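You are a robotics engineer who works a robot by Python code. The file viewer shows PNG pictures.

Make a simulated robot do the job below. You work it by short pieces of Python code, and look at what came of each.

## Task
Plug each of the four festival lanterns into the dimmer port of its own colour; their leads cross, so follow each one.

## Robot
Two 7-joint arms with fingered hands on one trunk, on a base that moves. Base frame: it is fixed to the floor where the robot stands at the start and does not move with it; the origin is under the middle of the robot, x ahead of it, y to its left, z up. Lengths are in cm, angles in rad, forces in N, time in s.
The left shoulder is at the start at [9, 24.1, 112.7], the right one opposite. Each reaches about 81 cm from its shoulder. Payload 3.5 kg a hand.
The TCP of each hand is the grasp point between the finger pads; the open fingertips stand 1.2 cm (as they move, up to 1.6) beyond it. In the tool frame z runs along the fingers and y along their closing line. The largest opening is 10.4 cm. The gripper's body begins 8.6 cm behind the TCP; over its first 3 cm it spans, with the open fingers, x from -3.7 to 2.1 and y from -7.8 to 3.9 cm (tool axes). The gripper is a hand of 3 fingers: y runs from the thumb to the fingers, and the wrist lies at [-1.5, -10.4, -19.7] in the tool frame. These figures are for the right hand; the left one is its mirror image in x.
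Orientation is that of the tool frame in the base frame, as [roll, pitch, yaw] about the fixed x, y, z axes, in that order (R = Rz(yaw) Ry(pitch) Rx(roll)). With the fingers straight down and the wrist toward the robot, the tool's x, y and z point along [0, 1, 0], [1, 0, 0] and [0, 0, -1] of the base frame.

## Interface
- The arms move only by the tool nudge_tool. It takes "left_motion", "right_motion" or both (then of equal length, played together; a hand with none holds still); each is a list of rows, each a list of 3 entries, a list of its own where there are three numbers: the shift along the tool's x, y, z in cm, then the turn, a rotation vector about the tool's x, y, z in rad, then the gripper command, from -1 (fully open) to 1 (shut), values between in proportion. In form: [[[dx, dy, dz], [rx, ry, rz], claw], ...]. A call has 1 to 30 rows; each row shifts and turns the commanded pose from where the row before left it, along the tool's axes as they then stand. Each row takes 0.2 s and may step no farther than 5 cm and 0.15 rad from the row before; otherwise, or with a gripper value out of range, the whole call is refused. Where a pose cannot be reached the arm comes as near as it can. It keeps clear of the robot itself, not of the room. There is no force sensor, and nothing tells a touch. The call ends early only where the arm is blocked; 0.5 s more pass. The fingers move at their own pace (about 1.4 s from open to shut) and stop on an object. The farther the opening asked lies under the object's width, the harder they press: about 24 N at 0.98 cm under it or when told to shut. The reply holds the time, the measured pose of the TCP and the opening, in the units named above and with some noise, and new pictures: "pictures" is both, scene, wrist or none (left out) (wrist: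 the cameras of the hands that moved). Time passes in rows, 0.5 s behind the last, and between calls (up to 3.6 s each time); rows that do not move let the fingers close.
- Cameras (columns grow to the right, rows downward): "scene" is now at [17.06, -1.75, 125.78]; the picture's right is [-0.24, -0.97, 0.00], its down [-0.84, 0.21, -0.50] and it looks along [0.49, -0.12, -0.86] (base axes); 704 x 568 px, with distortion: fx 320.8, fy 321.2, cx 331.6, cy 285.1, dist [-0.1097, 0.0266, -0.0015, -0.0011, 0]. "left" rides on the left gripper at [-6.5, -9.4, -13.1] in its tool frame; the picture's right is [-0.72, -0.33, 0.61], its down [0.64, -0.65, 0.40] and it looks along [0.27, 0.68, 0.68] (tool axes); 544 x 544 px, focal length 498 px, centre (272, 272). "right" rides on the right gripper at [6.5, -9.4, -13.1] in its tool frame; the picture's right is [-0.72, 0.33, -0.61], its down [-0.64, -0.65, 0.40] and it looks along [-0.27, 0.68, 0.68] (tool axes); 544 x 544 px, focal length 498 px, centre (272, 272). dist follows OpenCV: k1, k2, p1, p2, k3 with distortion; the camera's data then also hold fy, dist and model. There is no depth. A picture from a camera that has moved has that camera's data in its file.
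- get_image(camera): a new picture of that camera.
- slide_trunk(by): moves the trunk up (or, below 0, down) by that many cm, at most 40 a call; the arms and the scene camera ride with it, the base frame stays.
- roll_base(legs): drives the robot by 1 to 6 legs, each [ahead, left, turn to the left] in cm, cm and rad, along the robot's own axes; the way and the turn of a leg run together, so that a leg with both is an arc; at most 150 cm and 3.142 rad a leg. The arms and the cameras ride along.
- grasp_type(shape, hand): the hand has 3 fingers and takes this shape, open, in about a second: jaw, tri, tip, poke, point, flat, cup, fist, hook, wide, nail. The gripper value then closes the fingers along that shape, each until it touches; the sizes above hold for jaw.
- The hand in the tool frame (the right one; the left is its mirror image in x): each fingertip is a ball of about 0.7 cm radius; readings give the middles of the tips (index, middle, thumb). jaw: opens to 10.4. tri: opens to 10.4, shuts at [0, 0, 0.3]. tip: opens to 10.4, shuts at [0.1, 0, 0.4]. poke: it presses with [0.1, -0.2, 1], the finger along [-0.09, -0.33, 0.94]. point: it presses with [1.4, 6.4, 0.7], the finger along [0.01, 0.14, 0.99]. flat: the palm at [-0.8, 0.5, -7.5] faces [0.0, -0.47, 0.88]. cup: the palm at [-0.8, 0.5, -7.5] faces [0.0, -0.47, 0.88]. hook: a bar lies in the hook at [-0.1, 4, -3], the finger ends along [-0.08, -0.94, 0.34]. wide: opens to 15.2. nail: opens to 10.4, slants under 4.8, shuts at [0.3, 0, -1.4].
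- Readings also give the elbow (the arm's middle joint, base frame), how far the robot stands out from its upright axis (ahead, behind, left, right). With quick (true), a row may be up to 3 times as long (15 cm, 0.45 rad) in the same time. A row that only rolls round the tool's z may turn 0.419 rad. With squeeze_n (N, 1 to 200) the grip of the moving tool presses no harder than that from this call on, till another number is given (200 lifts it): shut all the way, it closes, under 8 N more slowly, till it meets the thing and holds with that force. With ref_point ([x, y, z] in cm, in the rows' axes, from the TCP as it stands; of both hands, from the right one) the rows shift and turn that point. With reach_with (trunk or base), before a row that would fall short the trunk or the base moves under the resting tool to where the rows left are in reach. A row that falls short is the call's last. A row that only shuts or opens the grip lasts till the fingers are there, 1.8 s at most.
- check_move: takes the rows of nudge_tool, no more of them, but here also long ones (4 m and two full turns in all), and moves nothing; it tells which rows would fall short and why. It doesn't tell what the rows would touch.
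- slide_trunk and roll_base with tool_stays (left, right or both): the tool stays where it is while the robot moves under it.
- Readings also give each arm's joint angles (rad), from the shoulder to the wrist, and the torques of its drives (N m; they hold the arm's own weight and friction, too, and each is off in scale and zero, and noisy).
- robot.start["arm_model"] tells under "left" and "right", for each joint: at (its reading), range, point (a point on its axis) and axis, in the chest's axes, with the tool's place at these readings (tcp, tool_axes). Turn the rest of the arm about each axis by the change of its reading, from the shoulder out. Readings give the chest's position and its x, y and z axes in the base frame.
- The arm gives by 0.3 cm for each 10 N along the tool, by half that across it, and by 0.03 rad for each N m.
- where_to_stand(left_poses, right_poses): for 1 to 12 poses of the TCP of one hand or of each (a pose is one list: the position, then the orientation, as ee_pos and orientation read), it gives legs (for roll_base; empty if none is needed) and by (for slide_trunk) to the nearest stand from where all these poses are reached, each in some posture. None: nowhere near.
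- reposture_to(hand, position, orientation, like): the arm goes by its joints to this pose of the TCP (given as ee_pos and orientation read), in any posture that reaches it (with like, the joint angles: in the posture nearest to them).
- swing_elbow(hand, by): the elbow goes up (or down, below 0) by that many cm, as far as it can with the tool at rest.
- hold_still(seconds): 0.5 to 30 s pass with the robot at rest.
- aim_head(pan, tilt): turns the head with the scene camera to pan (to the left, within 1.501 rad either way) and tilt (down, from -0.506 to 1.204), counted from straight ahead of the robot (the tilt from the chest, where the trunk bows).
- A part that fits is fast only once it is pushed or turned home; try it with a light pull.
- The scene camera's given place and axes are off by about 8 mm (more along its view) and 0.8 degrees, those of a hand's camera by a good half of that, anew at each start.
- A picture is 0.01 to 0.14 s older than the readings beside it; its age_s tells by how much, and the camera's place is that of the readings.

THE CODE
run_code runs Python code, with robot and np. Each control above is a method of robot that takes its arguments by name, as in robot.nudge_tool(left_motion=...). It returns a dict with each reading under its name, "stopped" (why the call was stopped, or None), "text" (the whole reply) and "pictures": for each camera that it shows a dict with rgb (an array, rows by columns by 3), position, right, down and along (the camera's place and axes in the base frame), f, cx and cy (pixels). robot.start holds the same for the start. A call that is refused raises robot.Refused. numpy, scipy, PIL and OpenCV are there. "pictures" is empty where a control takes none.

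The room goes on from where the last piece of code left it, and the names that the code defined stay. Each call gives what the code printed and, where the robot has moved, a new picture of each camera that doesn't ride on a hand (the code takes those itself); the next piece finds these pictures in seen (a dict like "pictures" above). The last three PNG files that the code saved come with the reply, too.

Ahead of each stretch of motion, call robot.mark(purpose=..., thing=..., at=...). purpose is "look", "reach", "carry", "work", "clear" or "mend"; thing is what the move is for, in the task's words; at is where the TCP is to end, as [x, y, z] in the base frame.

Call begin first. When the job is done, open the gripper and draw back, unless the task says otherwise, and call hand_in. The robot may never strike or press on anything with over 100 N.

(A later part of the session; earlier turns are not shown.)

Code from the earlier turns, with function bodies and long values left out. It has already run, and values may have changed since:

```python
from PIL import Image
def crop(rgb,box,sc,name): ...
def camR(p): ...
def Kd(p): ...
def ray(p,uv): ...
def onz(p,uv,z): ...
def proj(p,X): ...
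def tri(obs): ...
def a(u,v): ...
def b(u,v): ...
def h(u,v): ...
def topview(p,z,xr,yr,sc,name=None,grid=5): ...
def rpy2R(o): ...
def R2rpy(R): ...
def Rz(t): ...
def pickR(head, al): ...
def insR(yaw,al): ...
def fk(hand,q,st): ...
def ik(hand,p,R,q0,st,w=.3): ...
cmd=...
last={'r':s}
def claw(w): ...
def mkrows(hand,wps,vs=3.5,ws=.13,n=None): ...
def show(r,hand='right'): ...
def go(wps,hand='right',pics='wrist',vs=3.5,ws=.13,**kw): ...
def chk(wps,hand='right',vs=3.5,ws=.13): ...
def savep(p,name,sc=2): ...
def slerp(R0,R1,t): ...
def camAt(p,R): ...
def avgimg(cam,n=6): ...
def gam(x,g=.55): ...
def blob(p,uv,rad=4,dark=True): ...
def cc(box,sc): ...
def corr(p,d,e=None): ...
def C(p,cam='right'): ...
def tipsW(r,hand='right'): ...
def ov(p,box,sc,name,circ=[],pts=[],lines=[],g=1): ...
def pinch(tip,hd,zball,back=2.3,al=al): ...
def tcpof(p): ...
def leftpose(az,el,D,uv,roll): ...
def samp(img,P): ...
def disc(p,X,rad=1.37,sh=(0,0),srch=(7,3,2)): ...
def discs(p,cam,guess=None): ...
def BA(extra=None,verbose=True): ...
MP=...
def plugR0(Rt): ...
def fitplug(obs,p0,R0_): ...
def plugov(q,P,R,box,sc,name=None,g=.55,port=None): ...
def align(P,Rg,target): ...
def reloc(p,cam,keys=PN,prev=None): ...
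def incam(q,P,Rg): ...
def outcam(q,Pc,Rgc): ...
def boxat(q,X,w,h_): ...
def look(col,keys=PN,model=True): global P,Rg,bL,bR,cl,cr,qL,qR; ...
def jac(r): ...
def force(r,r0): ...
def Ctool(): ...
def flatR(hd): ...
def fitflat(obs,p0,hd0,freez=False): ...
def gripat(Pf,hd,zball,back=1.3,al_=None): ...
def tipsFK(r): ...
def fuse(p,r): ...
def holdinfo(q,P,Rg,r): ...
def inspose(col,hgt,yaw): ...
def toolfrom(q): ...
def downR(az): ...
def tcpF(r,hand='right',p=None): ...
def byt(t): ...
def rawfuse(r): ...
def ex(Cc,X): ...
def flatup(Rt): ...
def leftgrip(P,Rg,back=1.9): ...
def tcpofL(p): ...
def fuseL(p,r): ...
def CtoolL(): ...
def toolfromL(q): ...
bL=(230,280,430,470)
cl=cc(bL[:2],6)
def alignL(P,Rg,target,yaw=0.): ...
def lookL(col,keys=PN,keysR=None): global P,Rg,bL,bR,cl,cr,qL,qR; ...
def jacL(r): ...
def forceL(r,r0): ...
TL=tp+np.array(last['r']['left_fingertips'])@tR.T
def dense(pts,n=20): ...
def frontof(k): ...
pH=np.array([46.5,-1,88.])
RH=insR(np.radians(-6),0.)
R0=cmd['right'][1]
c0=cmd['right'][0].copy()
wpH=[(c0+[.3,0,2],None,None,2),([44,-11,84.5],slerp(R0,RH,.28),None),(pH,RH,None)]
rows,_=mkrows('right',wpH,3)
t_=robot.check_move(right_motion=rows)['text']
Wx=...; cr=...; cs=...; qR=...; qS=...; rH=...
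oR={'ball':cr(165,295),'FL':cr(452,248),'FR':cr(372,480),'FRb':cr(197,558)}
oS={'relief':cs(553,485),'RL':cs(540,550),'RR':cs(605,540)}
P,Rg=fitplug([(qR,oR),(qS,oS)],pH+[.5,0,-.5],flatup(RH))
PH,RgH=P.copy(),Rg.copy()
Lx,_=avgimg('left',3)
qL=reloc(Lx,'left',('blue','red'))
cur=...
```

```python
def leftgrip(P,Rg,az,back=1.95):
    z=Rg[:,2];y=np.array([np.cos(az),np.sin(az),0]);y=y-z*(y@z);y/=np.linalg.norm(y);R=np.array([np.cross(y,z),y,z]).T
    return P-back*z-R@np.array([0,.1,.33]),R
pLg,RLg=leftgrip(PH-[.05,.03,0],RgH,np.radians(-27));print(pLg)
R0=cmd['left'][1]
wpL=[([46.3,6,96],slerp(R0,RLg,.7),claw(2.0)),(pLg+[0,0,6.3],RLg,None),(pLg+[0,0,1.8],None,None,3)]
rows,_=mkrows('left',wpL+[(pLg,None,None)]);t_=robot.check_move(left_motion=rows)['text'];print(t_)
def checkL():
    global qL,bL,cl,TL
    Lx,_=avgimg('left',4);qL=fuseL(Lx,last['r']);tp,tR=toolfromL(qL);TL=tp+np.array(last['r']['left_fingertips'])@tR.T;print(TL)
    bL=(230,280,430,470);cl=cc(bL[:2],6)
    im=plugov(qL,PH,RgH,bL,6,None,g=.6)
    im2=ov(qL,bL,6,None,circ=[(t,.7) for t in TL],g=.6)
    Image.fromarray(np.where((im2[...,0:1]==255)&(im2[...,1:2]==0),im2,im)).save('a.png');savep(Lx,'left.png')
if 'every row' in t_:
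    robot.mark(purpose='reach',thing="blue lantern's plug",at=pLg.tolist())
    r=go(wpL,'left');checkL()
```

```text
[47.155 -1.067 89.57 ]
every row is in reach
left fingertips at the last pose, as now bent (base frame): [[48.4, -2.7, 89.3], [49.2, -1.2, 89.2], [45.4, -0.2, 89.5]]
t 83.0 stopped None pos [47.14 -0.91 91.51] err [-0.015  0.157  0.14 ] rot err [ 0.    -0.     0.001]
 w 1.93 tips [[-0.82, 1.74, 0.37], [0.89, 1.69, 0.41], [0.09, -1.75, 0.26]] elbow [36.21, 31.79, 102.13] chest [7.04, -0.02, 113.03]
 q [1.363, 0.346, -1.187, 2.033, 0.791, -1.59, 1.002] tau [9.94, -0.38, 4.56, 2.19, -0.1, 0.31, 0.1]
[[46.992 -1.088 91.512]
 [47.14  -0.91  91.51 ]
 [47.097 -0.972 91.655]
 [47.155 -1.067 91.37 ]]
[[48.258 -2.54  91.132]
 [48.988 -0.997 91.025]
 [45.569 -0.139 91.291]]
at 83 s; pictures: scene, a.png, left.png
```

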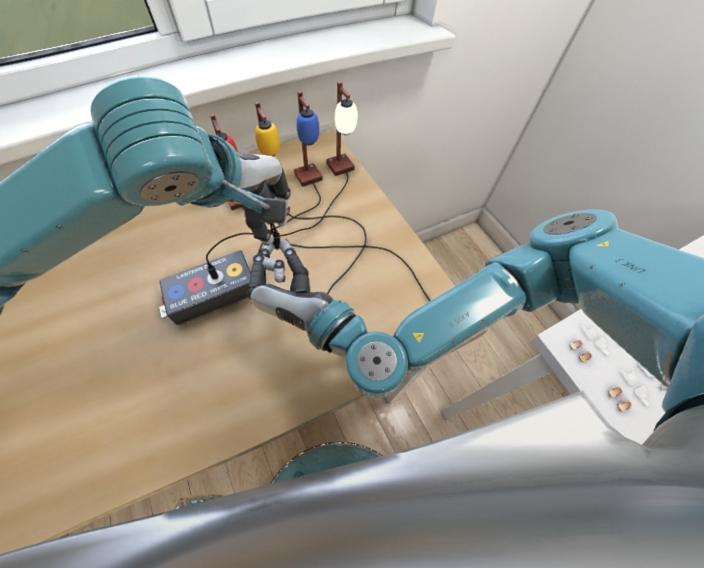

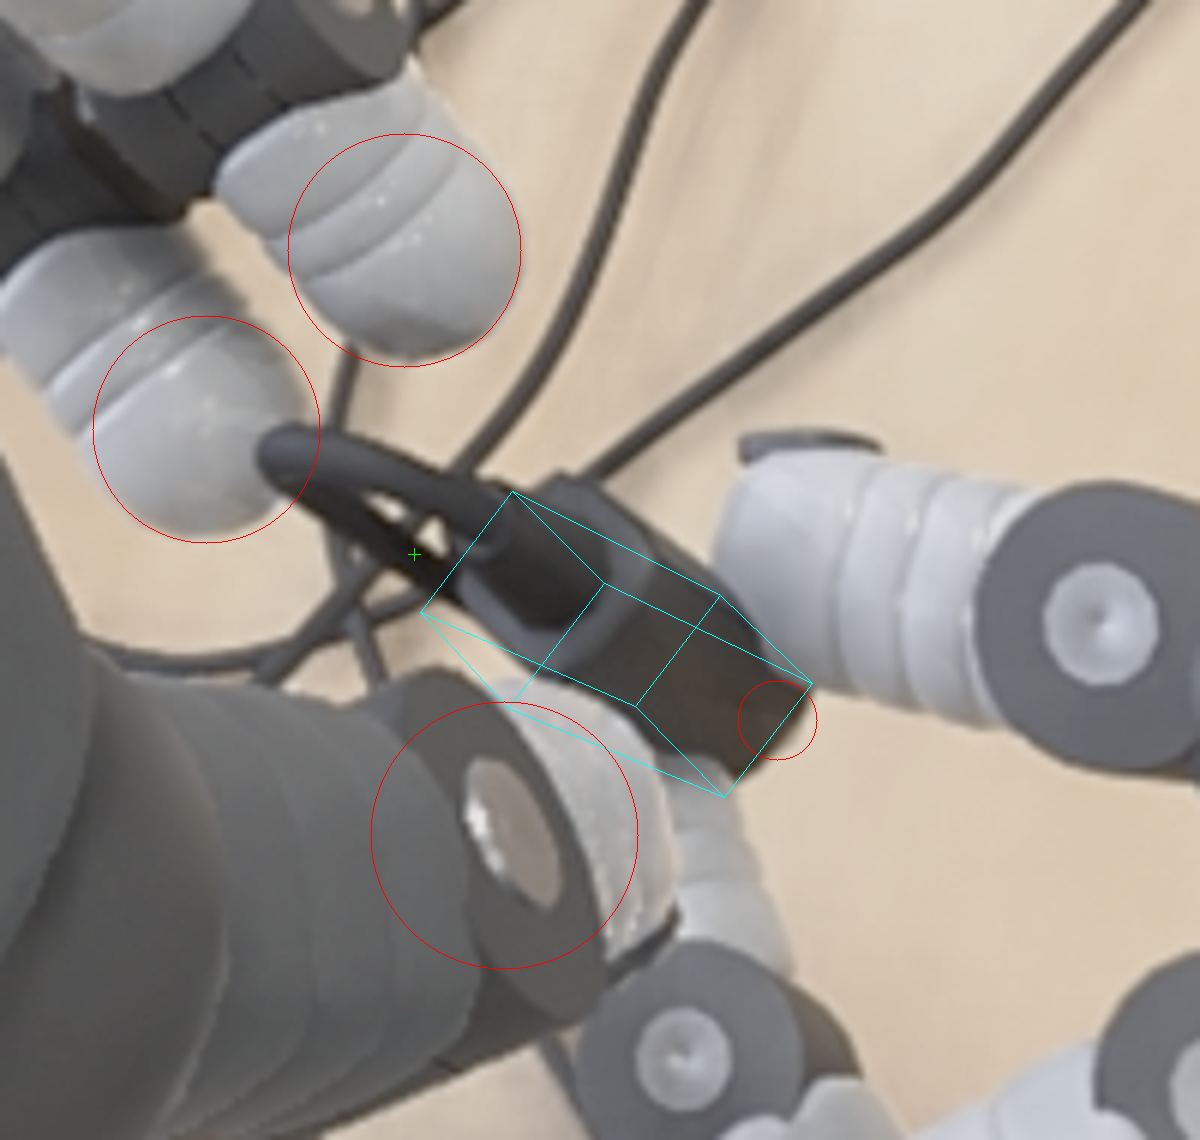

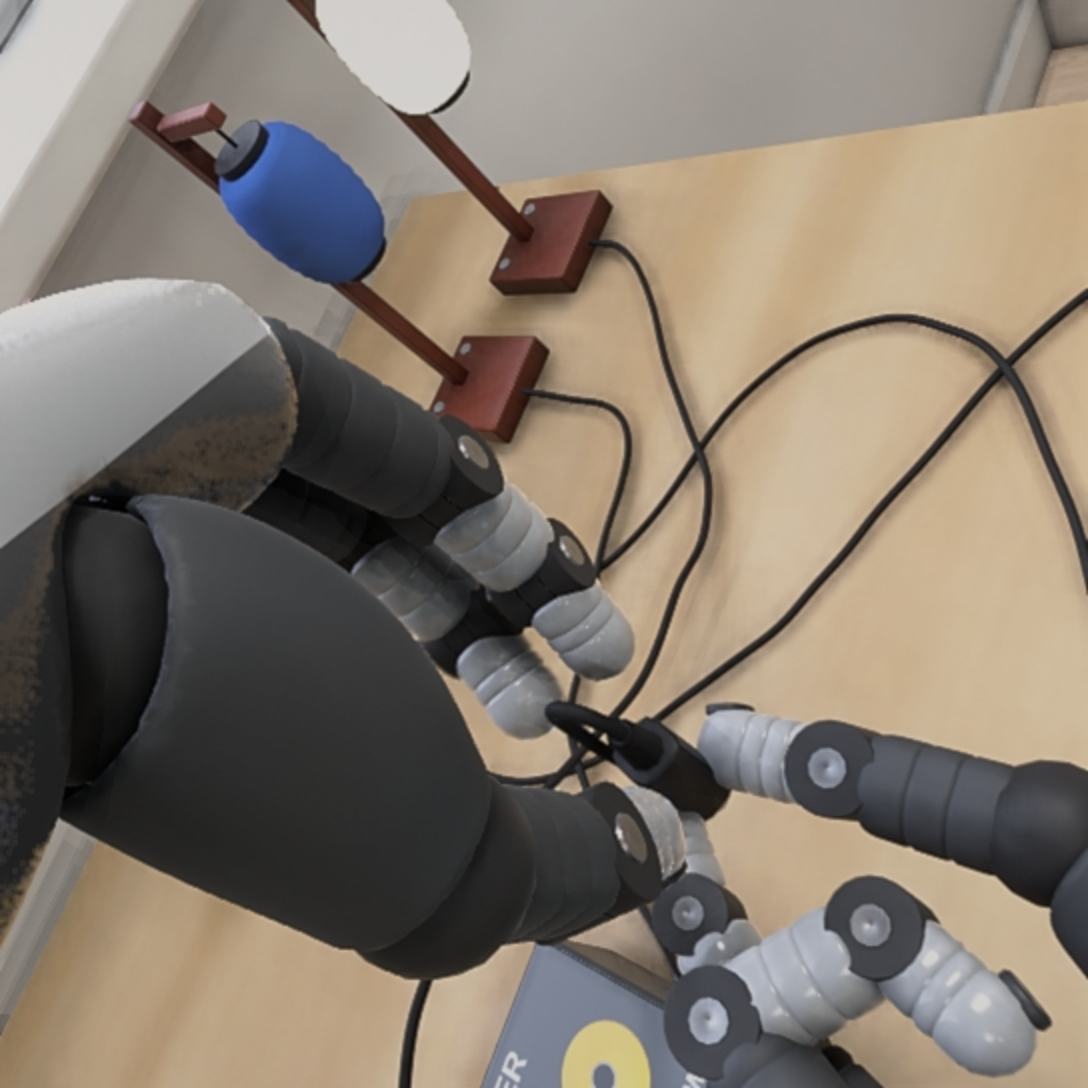

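```python
import inspect
qR=fuse(avgimg('right')[0],rH)
bR=(200,335,310,425);cr=cc(bR[:2],10)
checkL()
import shutil;shutil.copy('a.png','b.png')
plugov(qR,PH,RgH,bR,10,'a.png');savep(qR,'right.png')
print(PH,RgH,last['r']['right_ee_pos'],last['r']['right_gripper_opening'] if 'right_gripper_opening' in last['r'] else last['r'].keys())
```

```text
[[46.969 -1.083 91.492]
 [47.14  -0.91  91.51 ]
 [47.097 -0.972 91.655]
 [47.155 -1.067 91.37 ]]
[[48.251 -2.539 91.126]
 [48.982 -0.995 91.018]
 [45.563 -0.138 91.288]]
[47.197 -1.138 87.29 ] [[-0.983  0.177 -0.043]
 [ 0.178  0.984 -0.025]
 [ 0.038 -0.032 -0.999]] [46.37, -1.04, 87.77] dict_keys(['stopped', 'text', 'time', 'left_ee_pos', 'left_orientation', 'left_grip_width', 'left_shape', 'left_fingertips', 'left_joint angles', 'left_joint torques', 'left_elbow', 'right_ee_pos', 'right_orientation', 'right_grip_width', 'right_shape', 'right_fingertips', 'right_joint angles', 'right_joint torques', 'right_elbow', "left joints allow a turn about the tool's z of", 'trunk travel left (down, up)', 'robot x, y, heading', 'stands out', 'chest position', 'chest axes', 'head pan, tilt', 'pictures'])
at 88 s; pictures: b.png, a.png, right.png
```

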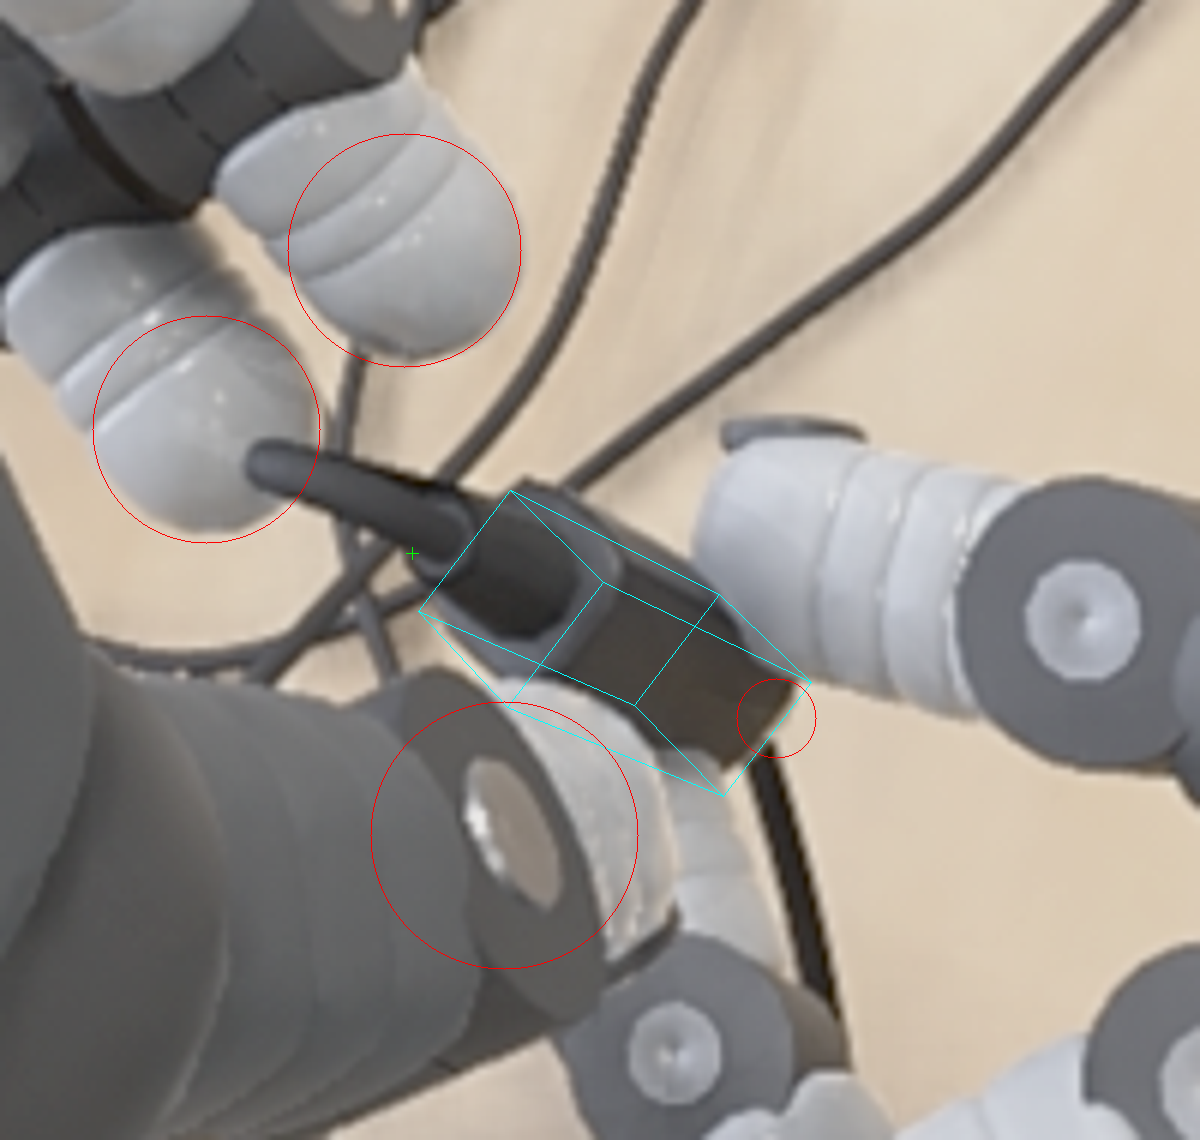

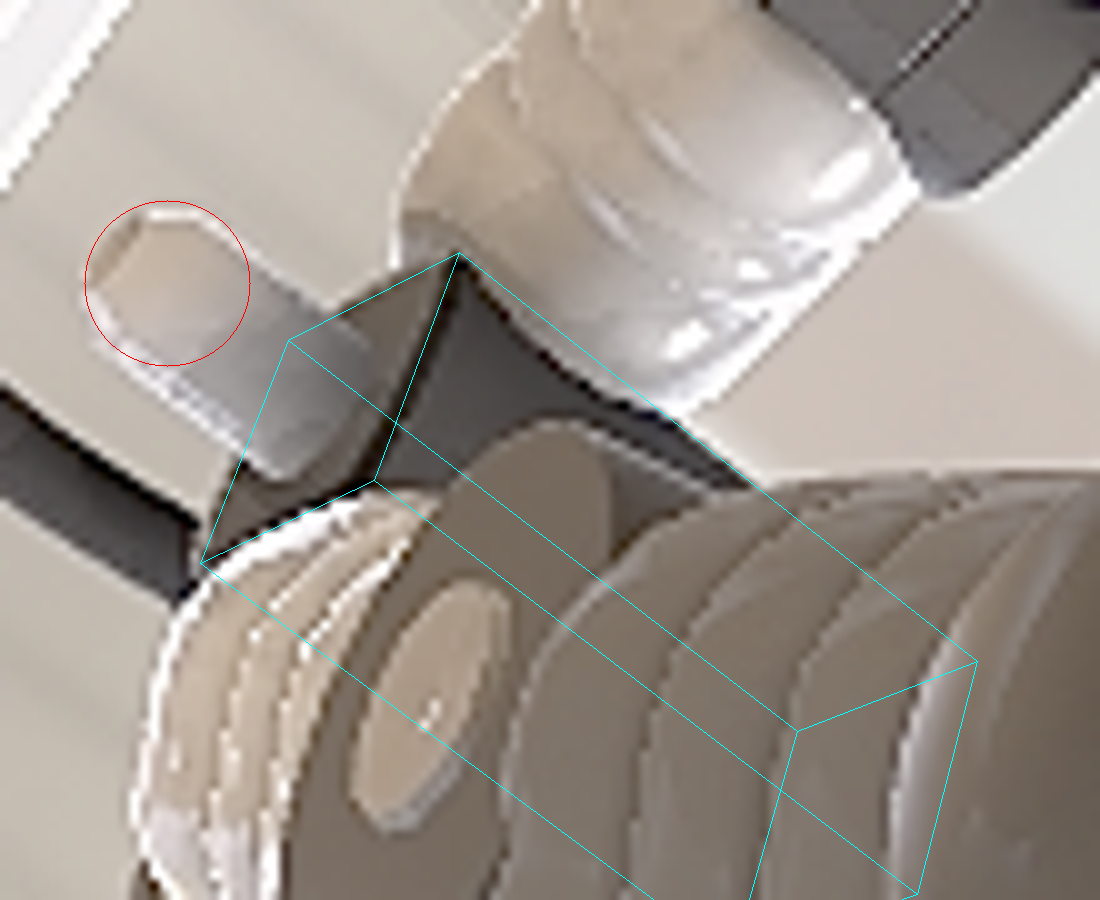

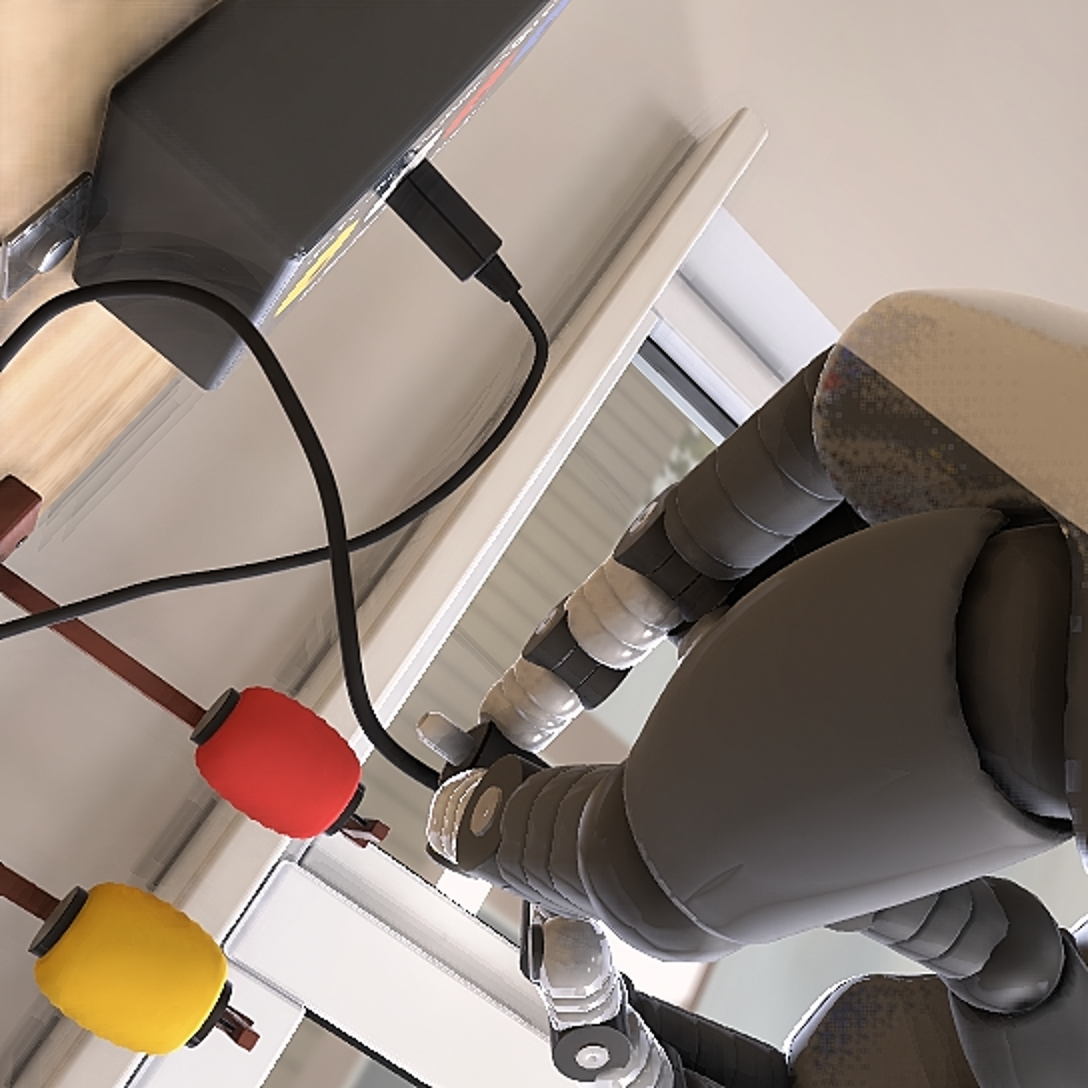

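```python
def showpts(q,P,Rg,box,sc):
    for k in MP:
        uv=proj(q,[P+Rg@MP[k]])[0];print(k,((uv+.5-np.array(box[:2]))*sc).round(0),end='; ')
    print()
showpts(qR,PH,RgH,bR,10);showpts(qL,PH,RgH,bL,6)
crop(gam(qL['rgb'],.55),(270,325,380,425),10,'b.png')
savep(qL,'left.png')
S=robot.get_image(camera='scene')['pictures']['scene'];savep(S,'s.png',1.7)
```

```text
tip [105. 235.]; ball [167. 283.]; FL [459. 252.]; FR [374. 480.]; FLb [288. 340.]; FRb [200. 563.]; RL [977. 661.]; RR [917. 894.]; RLb [797. 731.]; RRb [733. 959.]; relief [1052.  961.]; 
tip [796. 728.]; ball [776. 718.]; FL [723. 796.]; FR [811. 682.]; FLb [634. 705.]; FRb [719. 594.]; RL [507. 707.]; RR [603. 582.]; RLb [418. 611.]; RRb [510. 490.]; relief [412. 553.];
at 91 s; pictures: b.png, left.png, s.png
```

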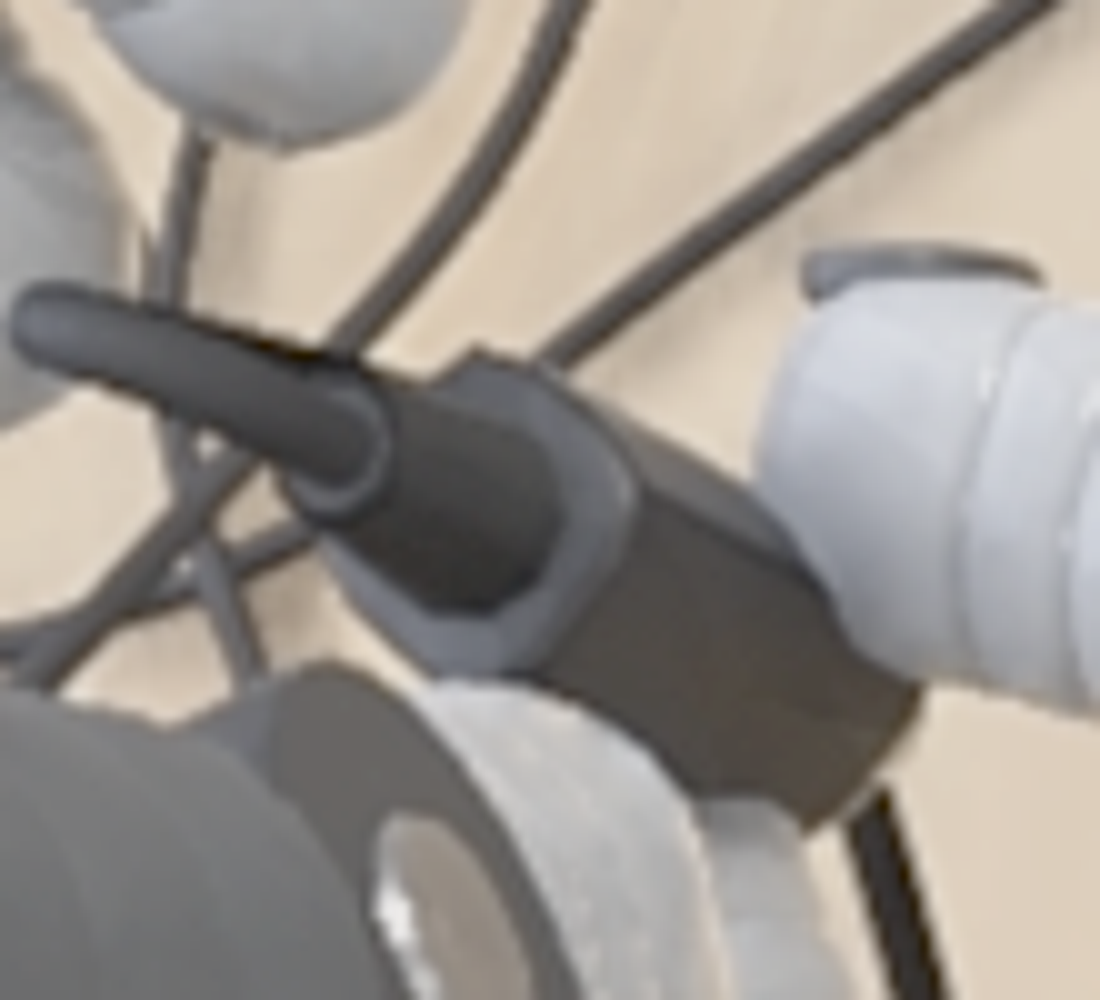

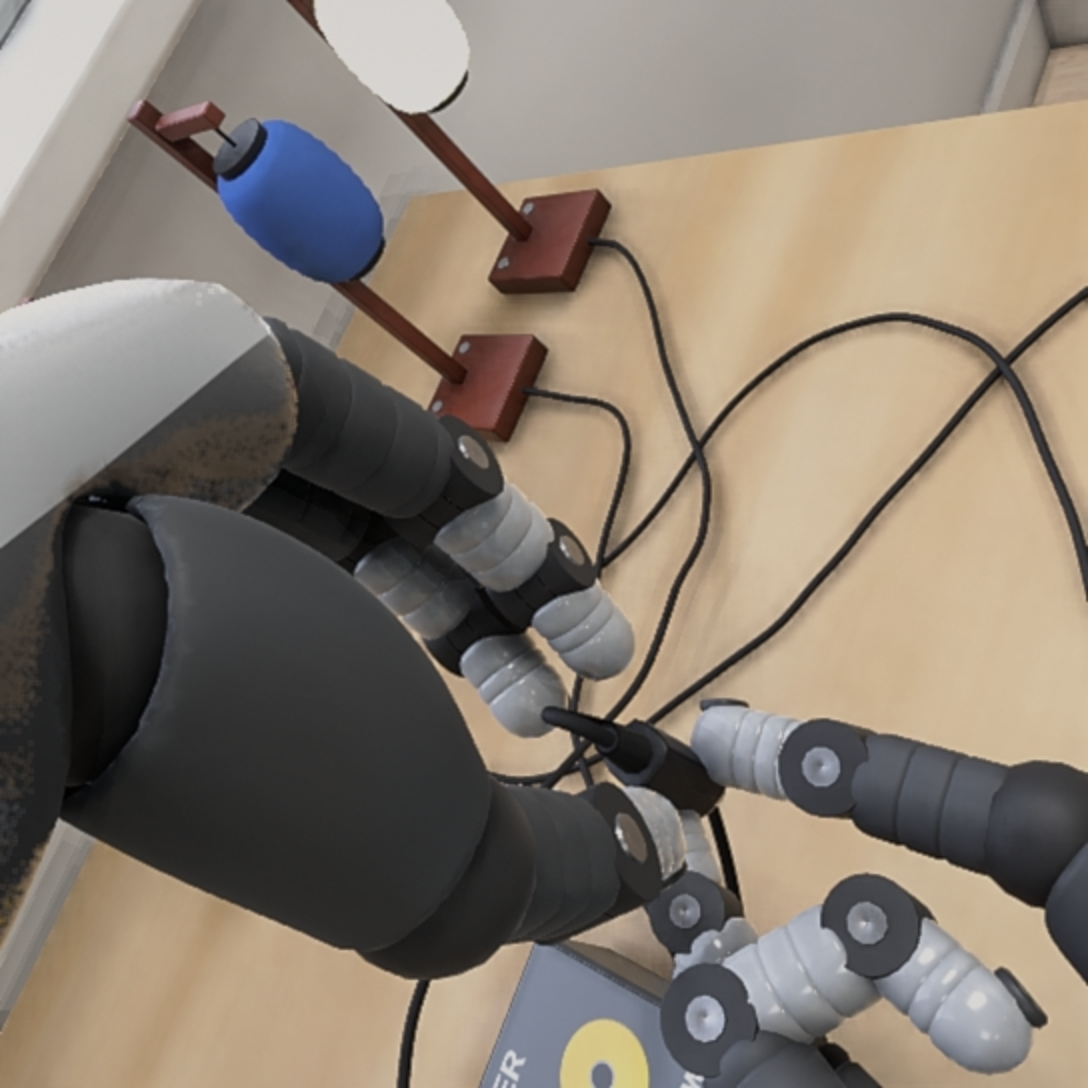

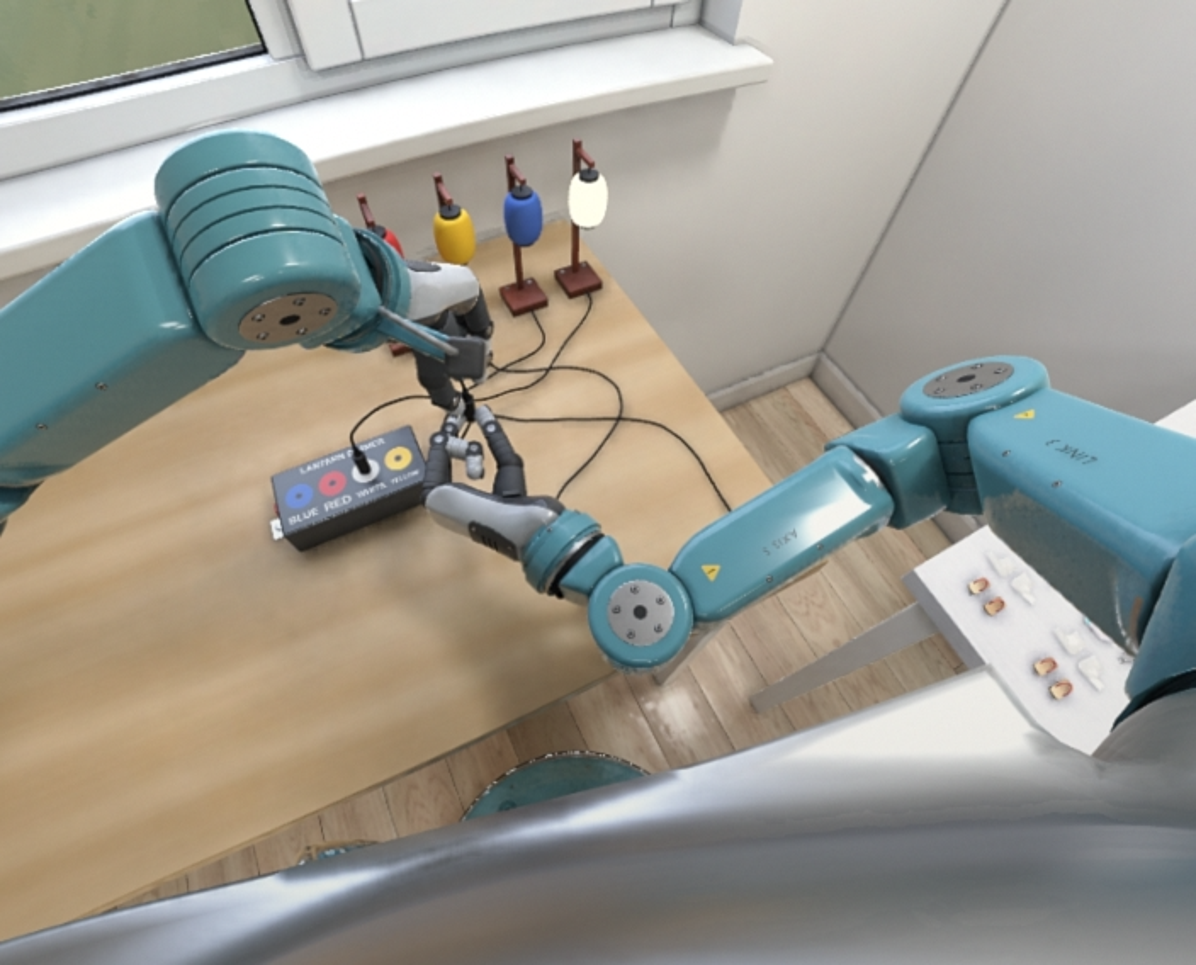

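```python
cb=cc((270,325),10)
PH2,RgH2=fitplug([(qR,{'ball':cr(167,290),'FL':cr(459,256),'FR':cr(368,480),'FRb':cr(203,555)}),(qL,{'RRb':cb(475,345),'RR':cb(645,487),'FR':cb(925,692),'FL':cb(800,840),'relief':cb(335,440)})],PH,RgH)
print(PH2,RgH2)
pLg,RLg=leftgrip(PH2,RgH,np.radians(-55))
robot.mark(purpose='mend',thing='blue lantern lead under a finger',at=list(pLg+[0,0,4.6]))
r=go([(cmd['left'][0]+[0,0,1.6],slerp(cmd['left'][1],RLg,.25),None,1),(pLg+[0,0,4.6],RLg,None,3)],'left')
Lx,_=avgimg('left',3);savep(Lx,'left.png');savep(avgimg('right',3)[0],'right.png')
```

```text
res [ 0.3 -0.9  0.5  0.6 -0.8  0.  -0.4  0.8 -0.  -0.  -0.3  0.7  1.4 -1.3 -1.   3.   0.1 -0.1]
[47.255 -1.119 87.329] [[-0.989  0.145  0.014]
 [ 0.146  0.989  0.034]
 [-0.009  0.036 -0.999]]
t 92.5 stopped None pos [47.25 -1.01 94.45] err [-0.045 -0.029  0.243] rot err [-0.002 -0.004 -0.003]
 w 1.92 tips [[-0.82, 1.74, 0.37], [0.89, 1.69, 0.41], [0.09, -1.75, 0.26]] elbow [36.25, 34.0, 104.03] chest [6.97, -0.1, 113.06]
 q [1.408, 0.421, -1.108, 1.941, 1.131, -1.36, 0.433] tau [11.96, -0.62, 5.89, 1.22, 0.06, 0.42, 0.06]
at 92 s; pictures: scene, left.png, right.png
```

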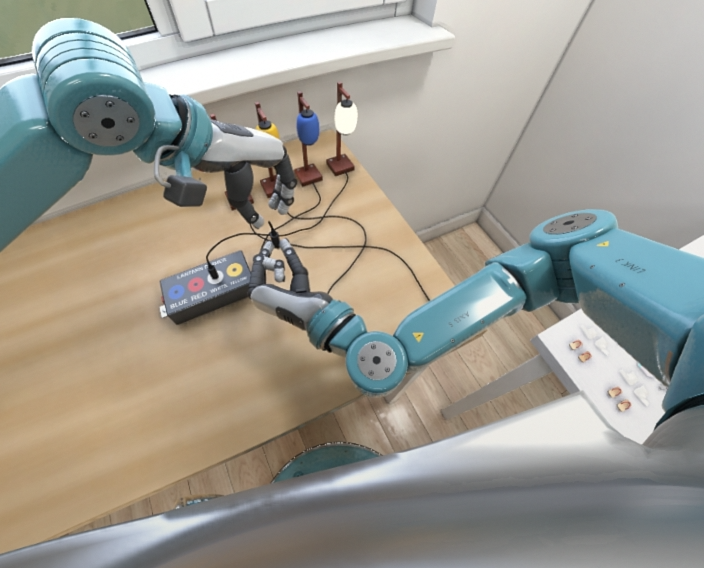

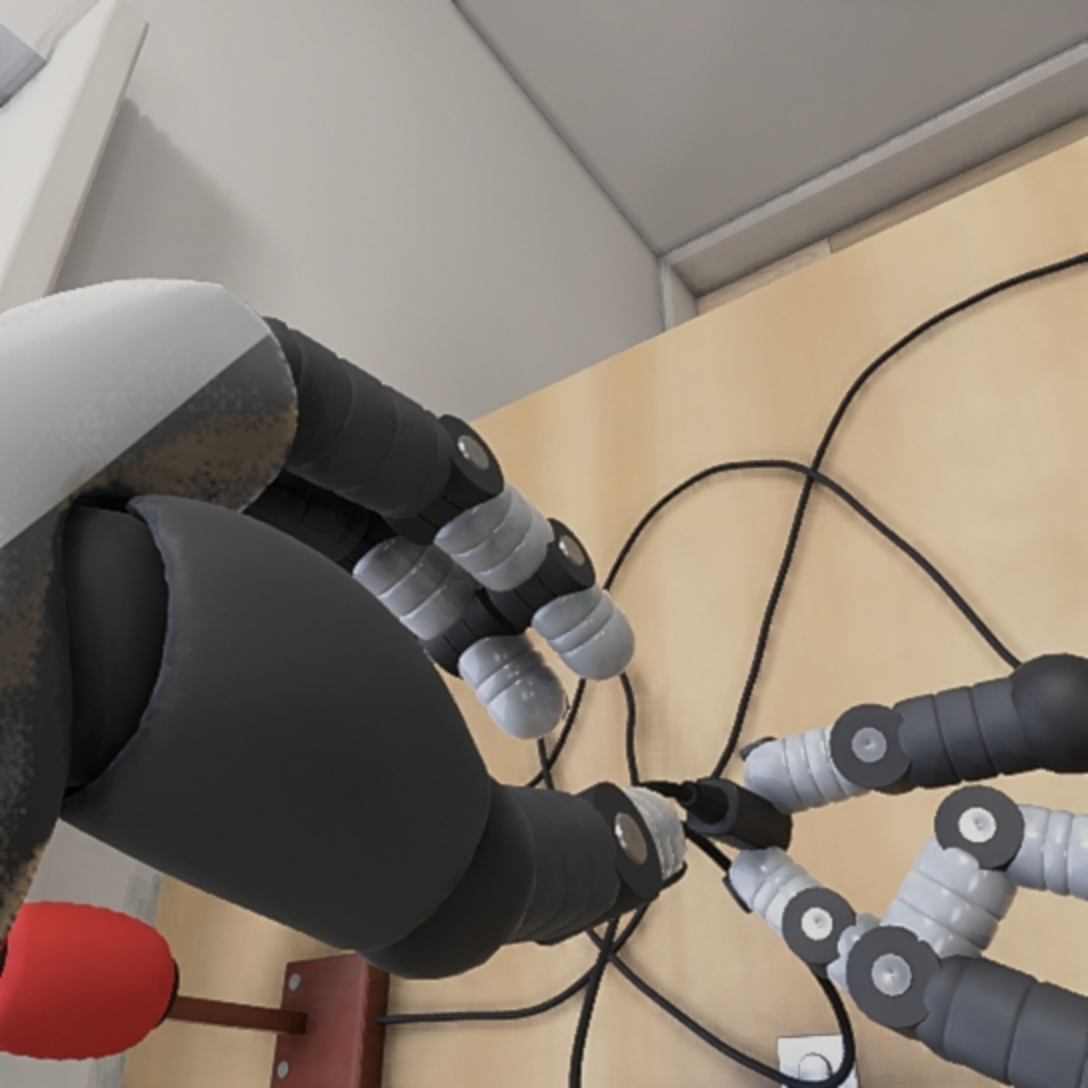

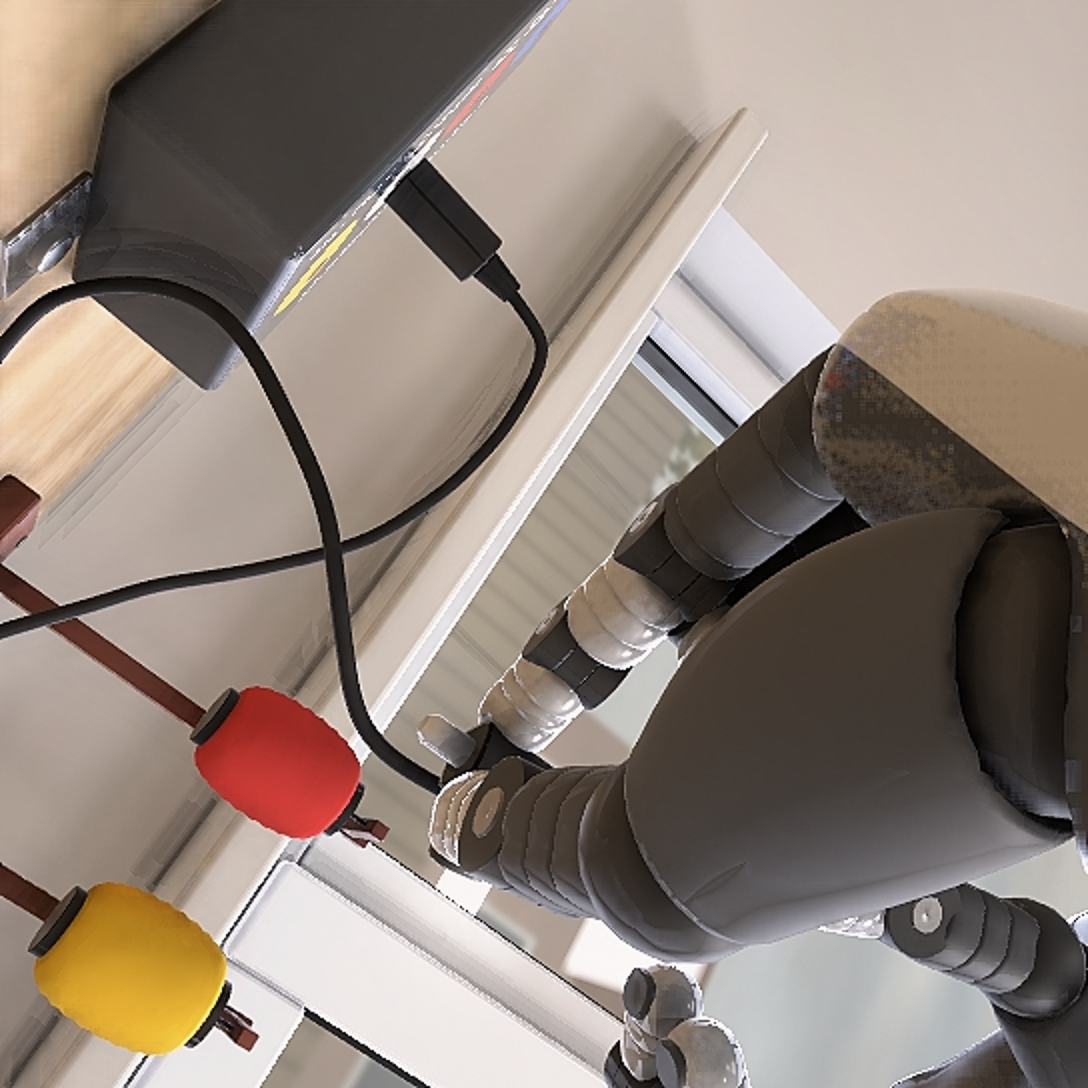

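```python
qL0=qL
Lx,_=avgimg('left',4);qL=fuseL(Lx,last['r']);qR=fuse(avgimg('right',4)[0],rH)
bL=(290,360,420,470);cl=cc(bL[:2],8);plugov(qL,PH2,RgH2,bL,8,'b.png')
S=avgimg('scene',6)[0];crop(gam(S['rgb'],.7),(230,190,320,280),11,'s.png')
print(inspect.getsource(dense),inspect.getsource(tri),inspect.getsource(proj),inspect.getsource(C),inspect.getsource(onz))
print(qL['position'],qL0['position'],qR['position'])
```

```text
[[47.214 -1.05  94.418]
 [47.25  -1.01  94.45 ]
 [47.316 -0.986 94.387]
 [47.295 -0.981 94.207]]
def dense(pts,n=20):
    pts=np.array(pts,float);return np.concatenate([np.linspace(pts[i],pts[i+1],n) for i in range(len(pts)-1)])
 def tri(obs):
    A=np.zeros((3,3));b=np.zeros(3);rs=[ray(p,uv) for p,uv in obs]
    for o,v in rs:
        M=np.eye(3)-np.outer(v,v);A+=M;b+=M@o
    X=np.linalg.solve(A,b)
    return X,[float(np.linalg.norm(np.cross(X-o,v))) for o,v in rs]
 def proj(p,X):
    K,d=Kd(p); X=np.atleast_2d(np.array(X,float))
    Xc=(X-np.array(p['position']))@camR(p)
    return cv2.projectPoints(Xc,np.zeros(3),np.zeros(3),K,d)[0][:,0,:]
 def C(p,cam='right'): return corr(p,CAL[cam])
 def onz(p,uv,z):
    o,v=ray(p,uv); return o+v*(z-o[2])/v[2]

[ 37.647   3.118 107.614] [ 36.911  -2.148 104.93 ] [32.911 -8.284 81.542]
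at 92 s; pictures: b.png, s.png
```

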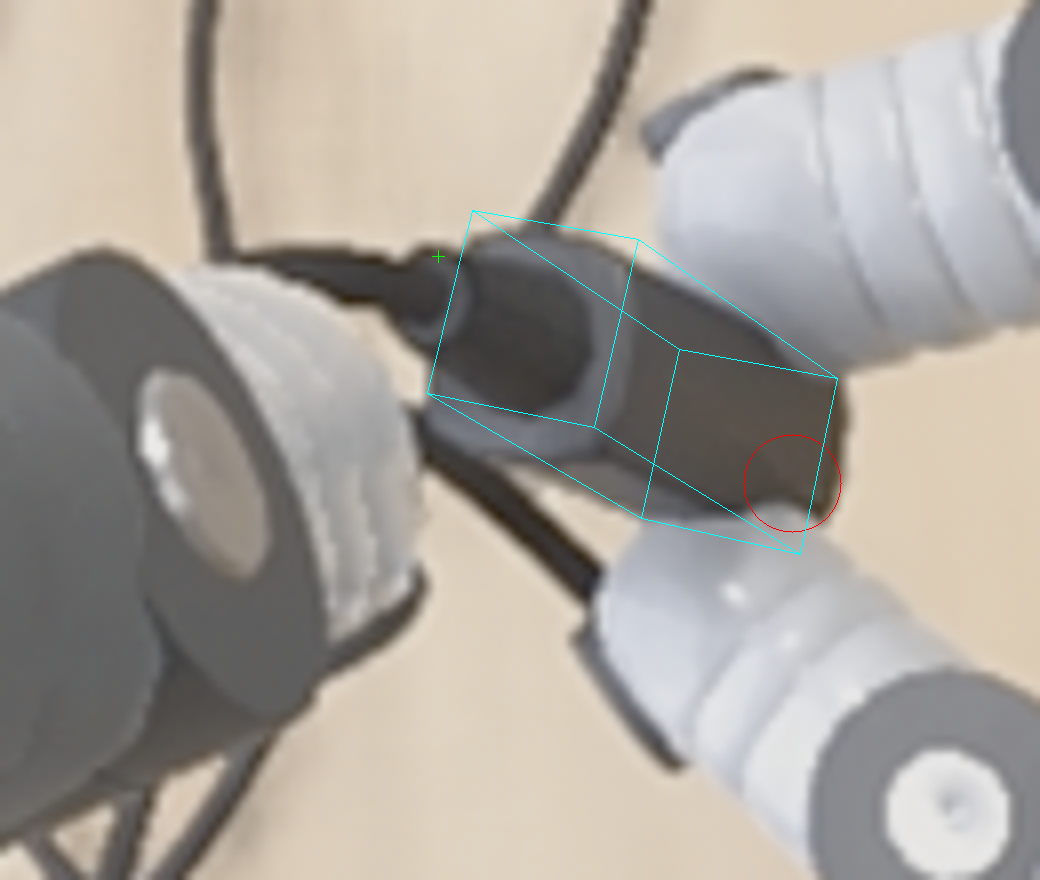

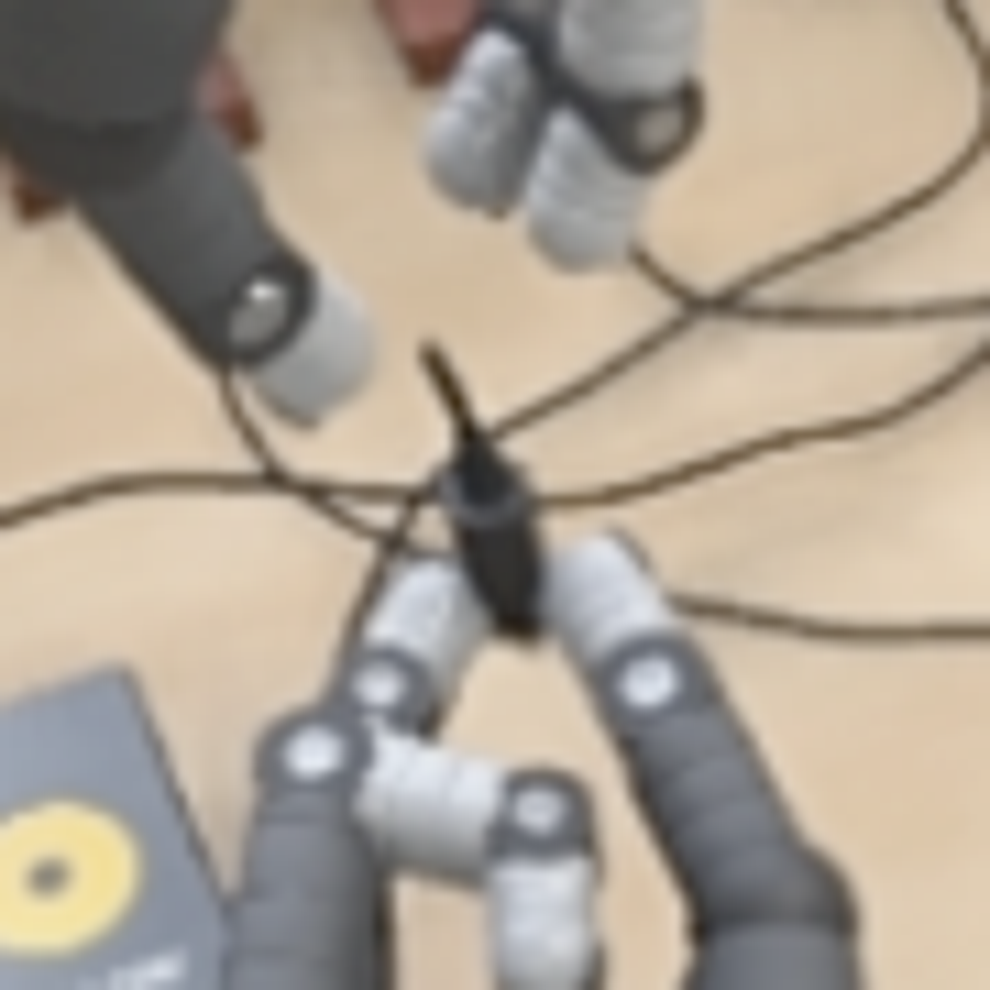

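```python
def curvetri(qa,A,qb,B):
    Bd=dense(B,30);out=[]
    for a in A:
        c=[tri([(qa,a),(qb,b)]) for b in Bd];i=int(np.argmin([k[1][0] for k in c]));out.append(c[i][0]);print(c[i][0],round(c[i][1][0],2),i)
    return np.array(out)
BR=[h(*x) for x in [(440,785),(400,765),(365,730),(345,670),(335,560),(310,460),(260,360),(210,305),(130,283),(60,300),(0,355)]]
curvetri(qL,[cl(420,420),cl(590,585),h(822,980),h(848,1040),h(825,1083),h(760,1070),h(680,1020)],qR,BR)
for y in (-1.1,-.9,-.7):
    for uv in [cl(240,262),cl(330,272),cl(420,420),cl(590,585)]:
        o,v=ray(qL,uv);print(y,o+v*(y-o[1])/v[1])
```

```text
[48.962 -1.115 87.767] 0.0 3
[48.988 -0.665 85.536] 0.0 79
[49.869  0.968 77.377] 0.01 295
[48.852  2.454 77.877] 0.0 251
[48.764  3.584 79.63 ] 0.0 201
[51.877  3.618 76.814] 0.0 269
[50.855  2.736 83.762] 0.01 128
-1.1 [48.064 -1.1   91.218]
-1.1 [47.66  -1.1   91.049]
-1.1 [48.921 -1.1   87.841]
-1.1 [50.286 -1.1   83.013]
-0.9 [47.57  -0.9   91.995]
-0.9 [47.185 -0.9   91.835]
-0.9 [48.386 -0.9   88.778]
-0.9 [49.686 -0.9   84.179]
-0.7 [47.076 -0.7   92.773]
-0.7 [46.71 -0.7  92.62]
-0.7 [47.851 -0.7   89.716]
-0.7 [49.087 -0.7   85.346]
at 92 s; pictures: none, as the robot has not moved
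```

```python
obR={'ball':cr(167,290),'FL':cr(459,256),'FR':cr(368,480),'FRb':cr(203,555)}
PH,RgH=fitplug([(qR,obR),(qL0,{'RRb':cb(475,345),'RR':cb(645,487),'FR':cb(925,692),'FL':cb(800,840),'relief':cb(335,440)}),(qL,{'RL':cl(608,452),'RLb':cl(428,425),'relief':cl(425,295),'FR':cl(848,392)})],PH,RgH)
print(PH,RgH)
pLg,RLg=leftgrip(PH,RgH,np.radians(-65))
robot.mark(purpose='reach',thing='blue lantern plug',at=list(pLg))
r=go([(pLg+[0,0,2.9],RLg,None,2),(pLg+[0,0,-.1],RLg,None,3)],'left')
checkL()
```

```text
res [ 0.1 -1.2  0.3 -0.1 -0.6 -0.3 -0.4  0.4 -0.4  1.  -0.8  1.8  2.1 -0.9 -0.2  3.5 -0.8  1.4 -1.7 -1.9  0.  -2.8  1.4 -3.2 -0.6 -1.7]
[47.227 -1.121 87.309] [[-0.989  0.148  0.002]
 [ 0.148  0.989  0.016]
 [ 0.001  0.016 -1.   ]]
t 93.8 stopped None pos [47.07 -1.   89.62] err [-0.111  0.068  0.129] rot err [-0.001 -0.001 -0.002]
 w 1.92 tips [[-0.82, 1.74, 0.37], [0.89, 1.69, 0.41], [0.09, -1.75, 0.26]] elbow [35.49, 34.3, 101.79] chest [6.98, -0.1, 113.06]
 q [1.333, 0.433, -1.169, 1.904, 1.117, -1.264, 0.201] tau [10.82, 0.21, 5.48, 1.78, 0.07, 0.38, 0.06]
[[47.24  -1.041 89.463]
 [47.07  -1.    89.62 ]
 [47.196 -0.907 89.519]
 [47.181 -1.068 89.491]]
[[47.161 -2.922 89.125]
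 [48.692 -2.157 89.102]
 [46.518  0.625 89.285]]
at 94 s; pictures: scene, a.png, left.png
```

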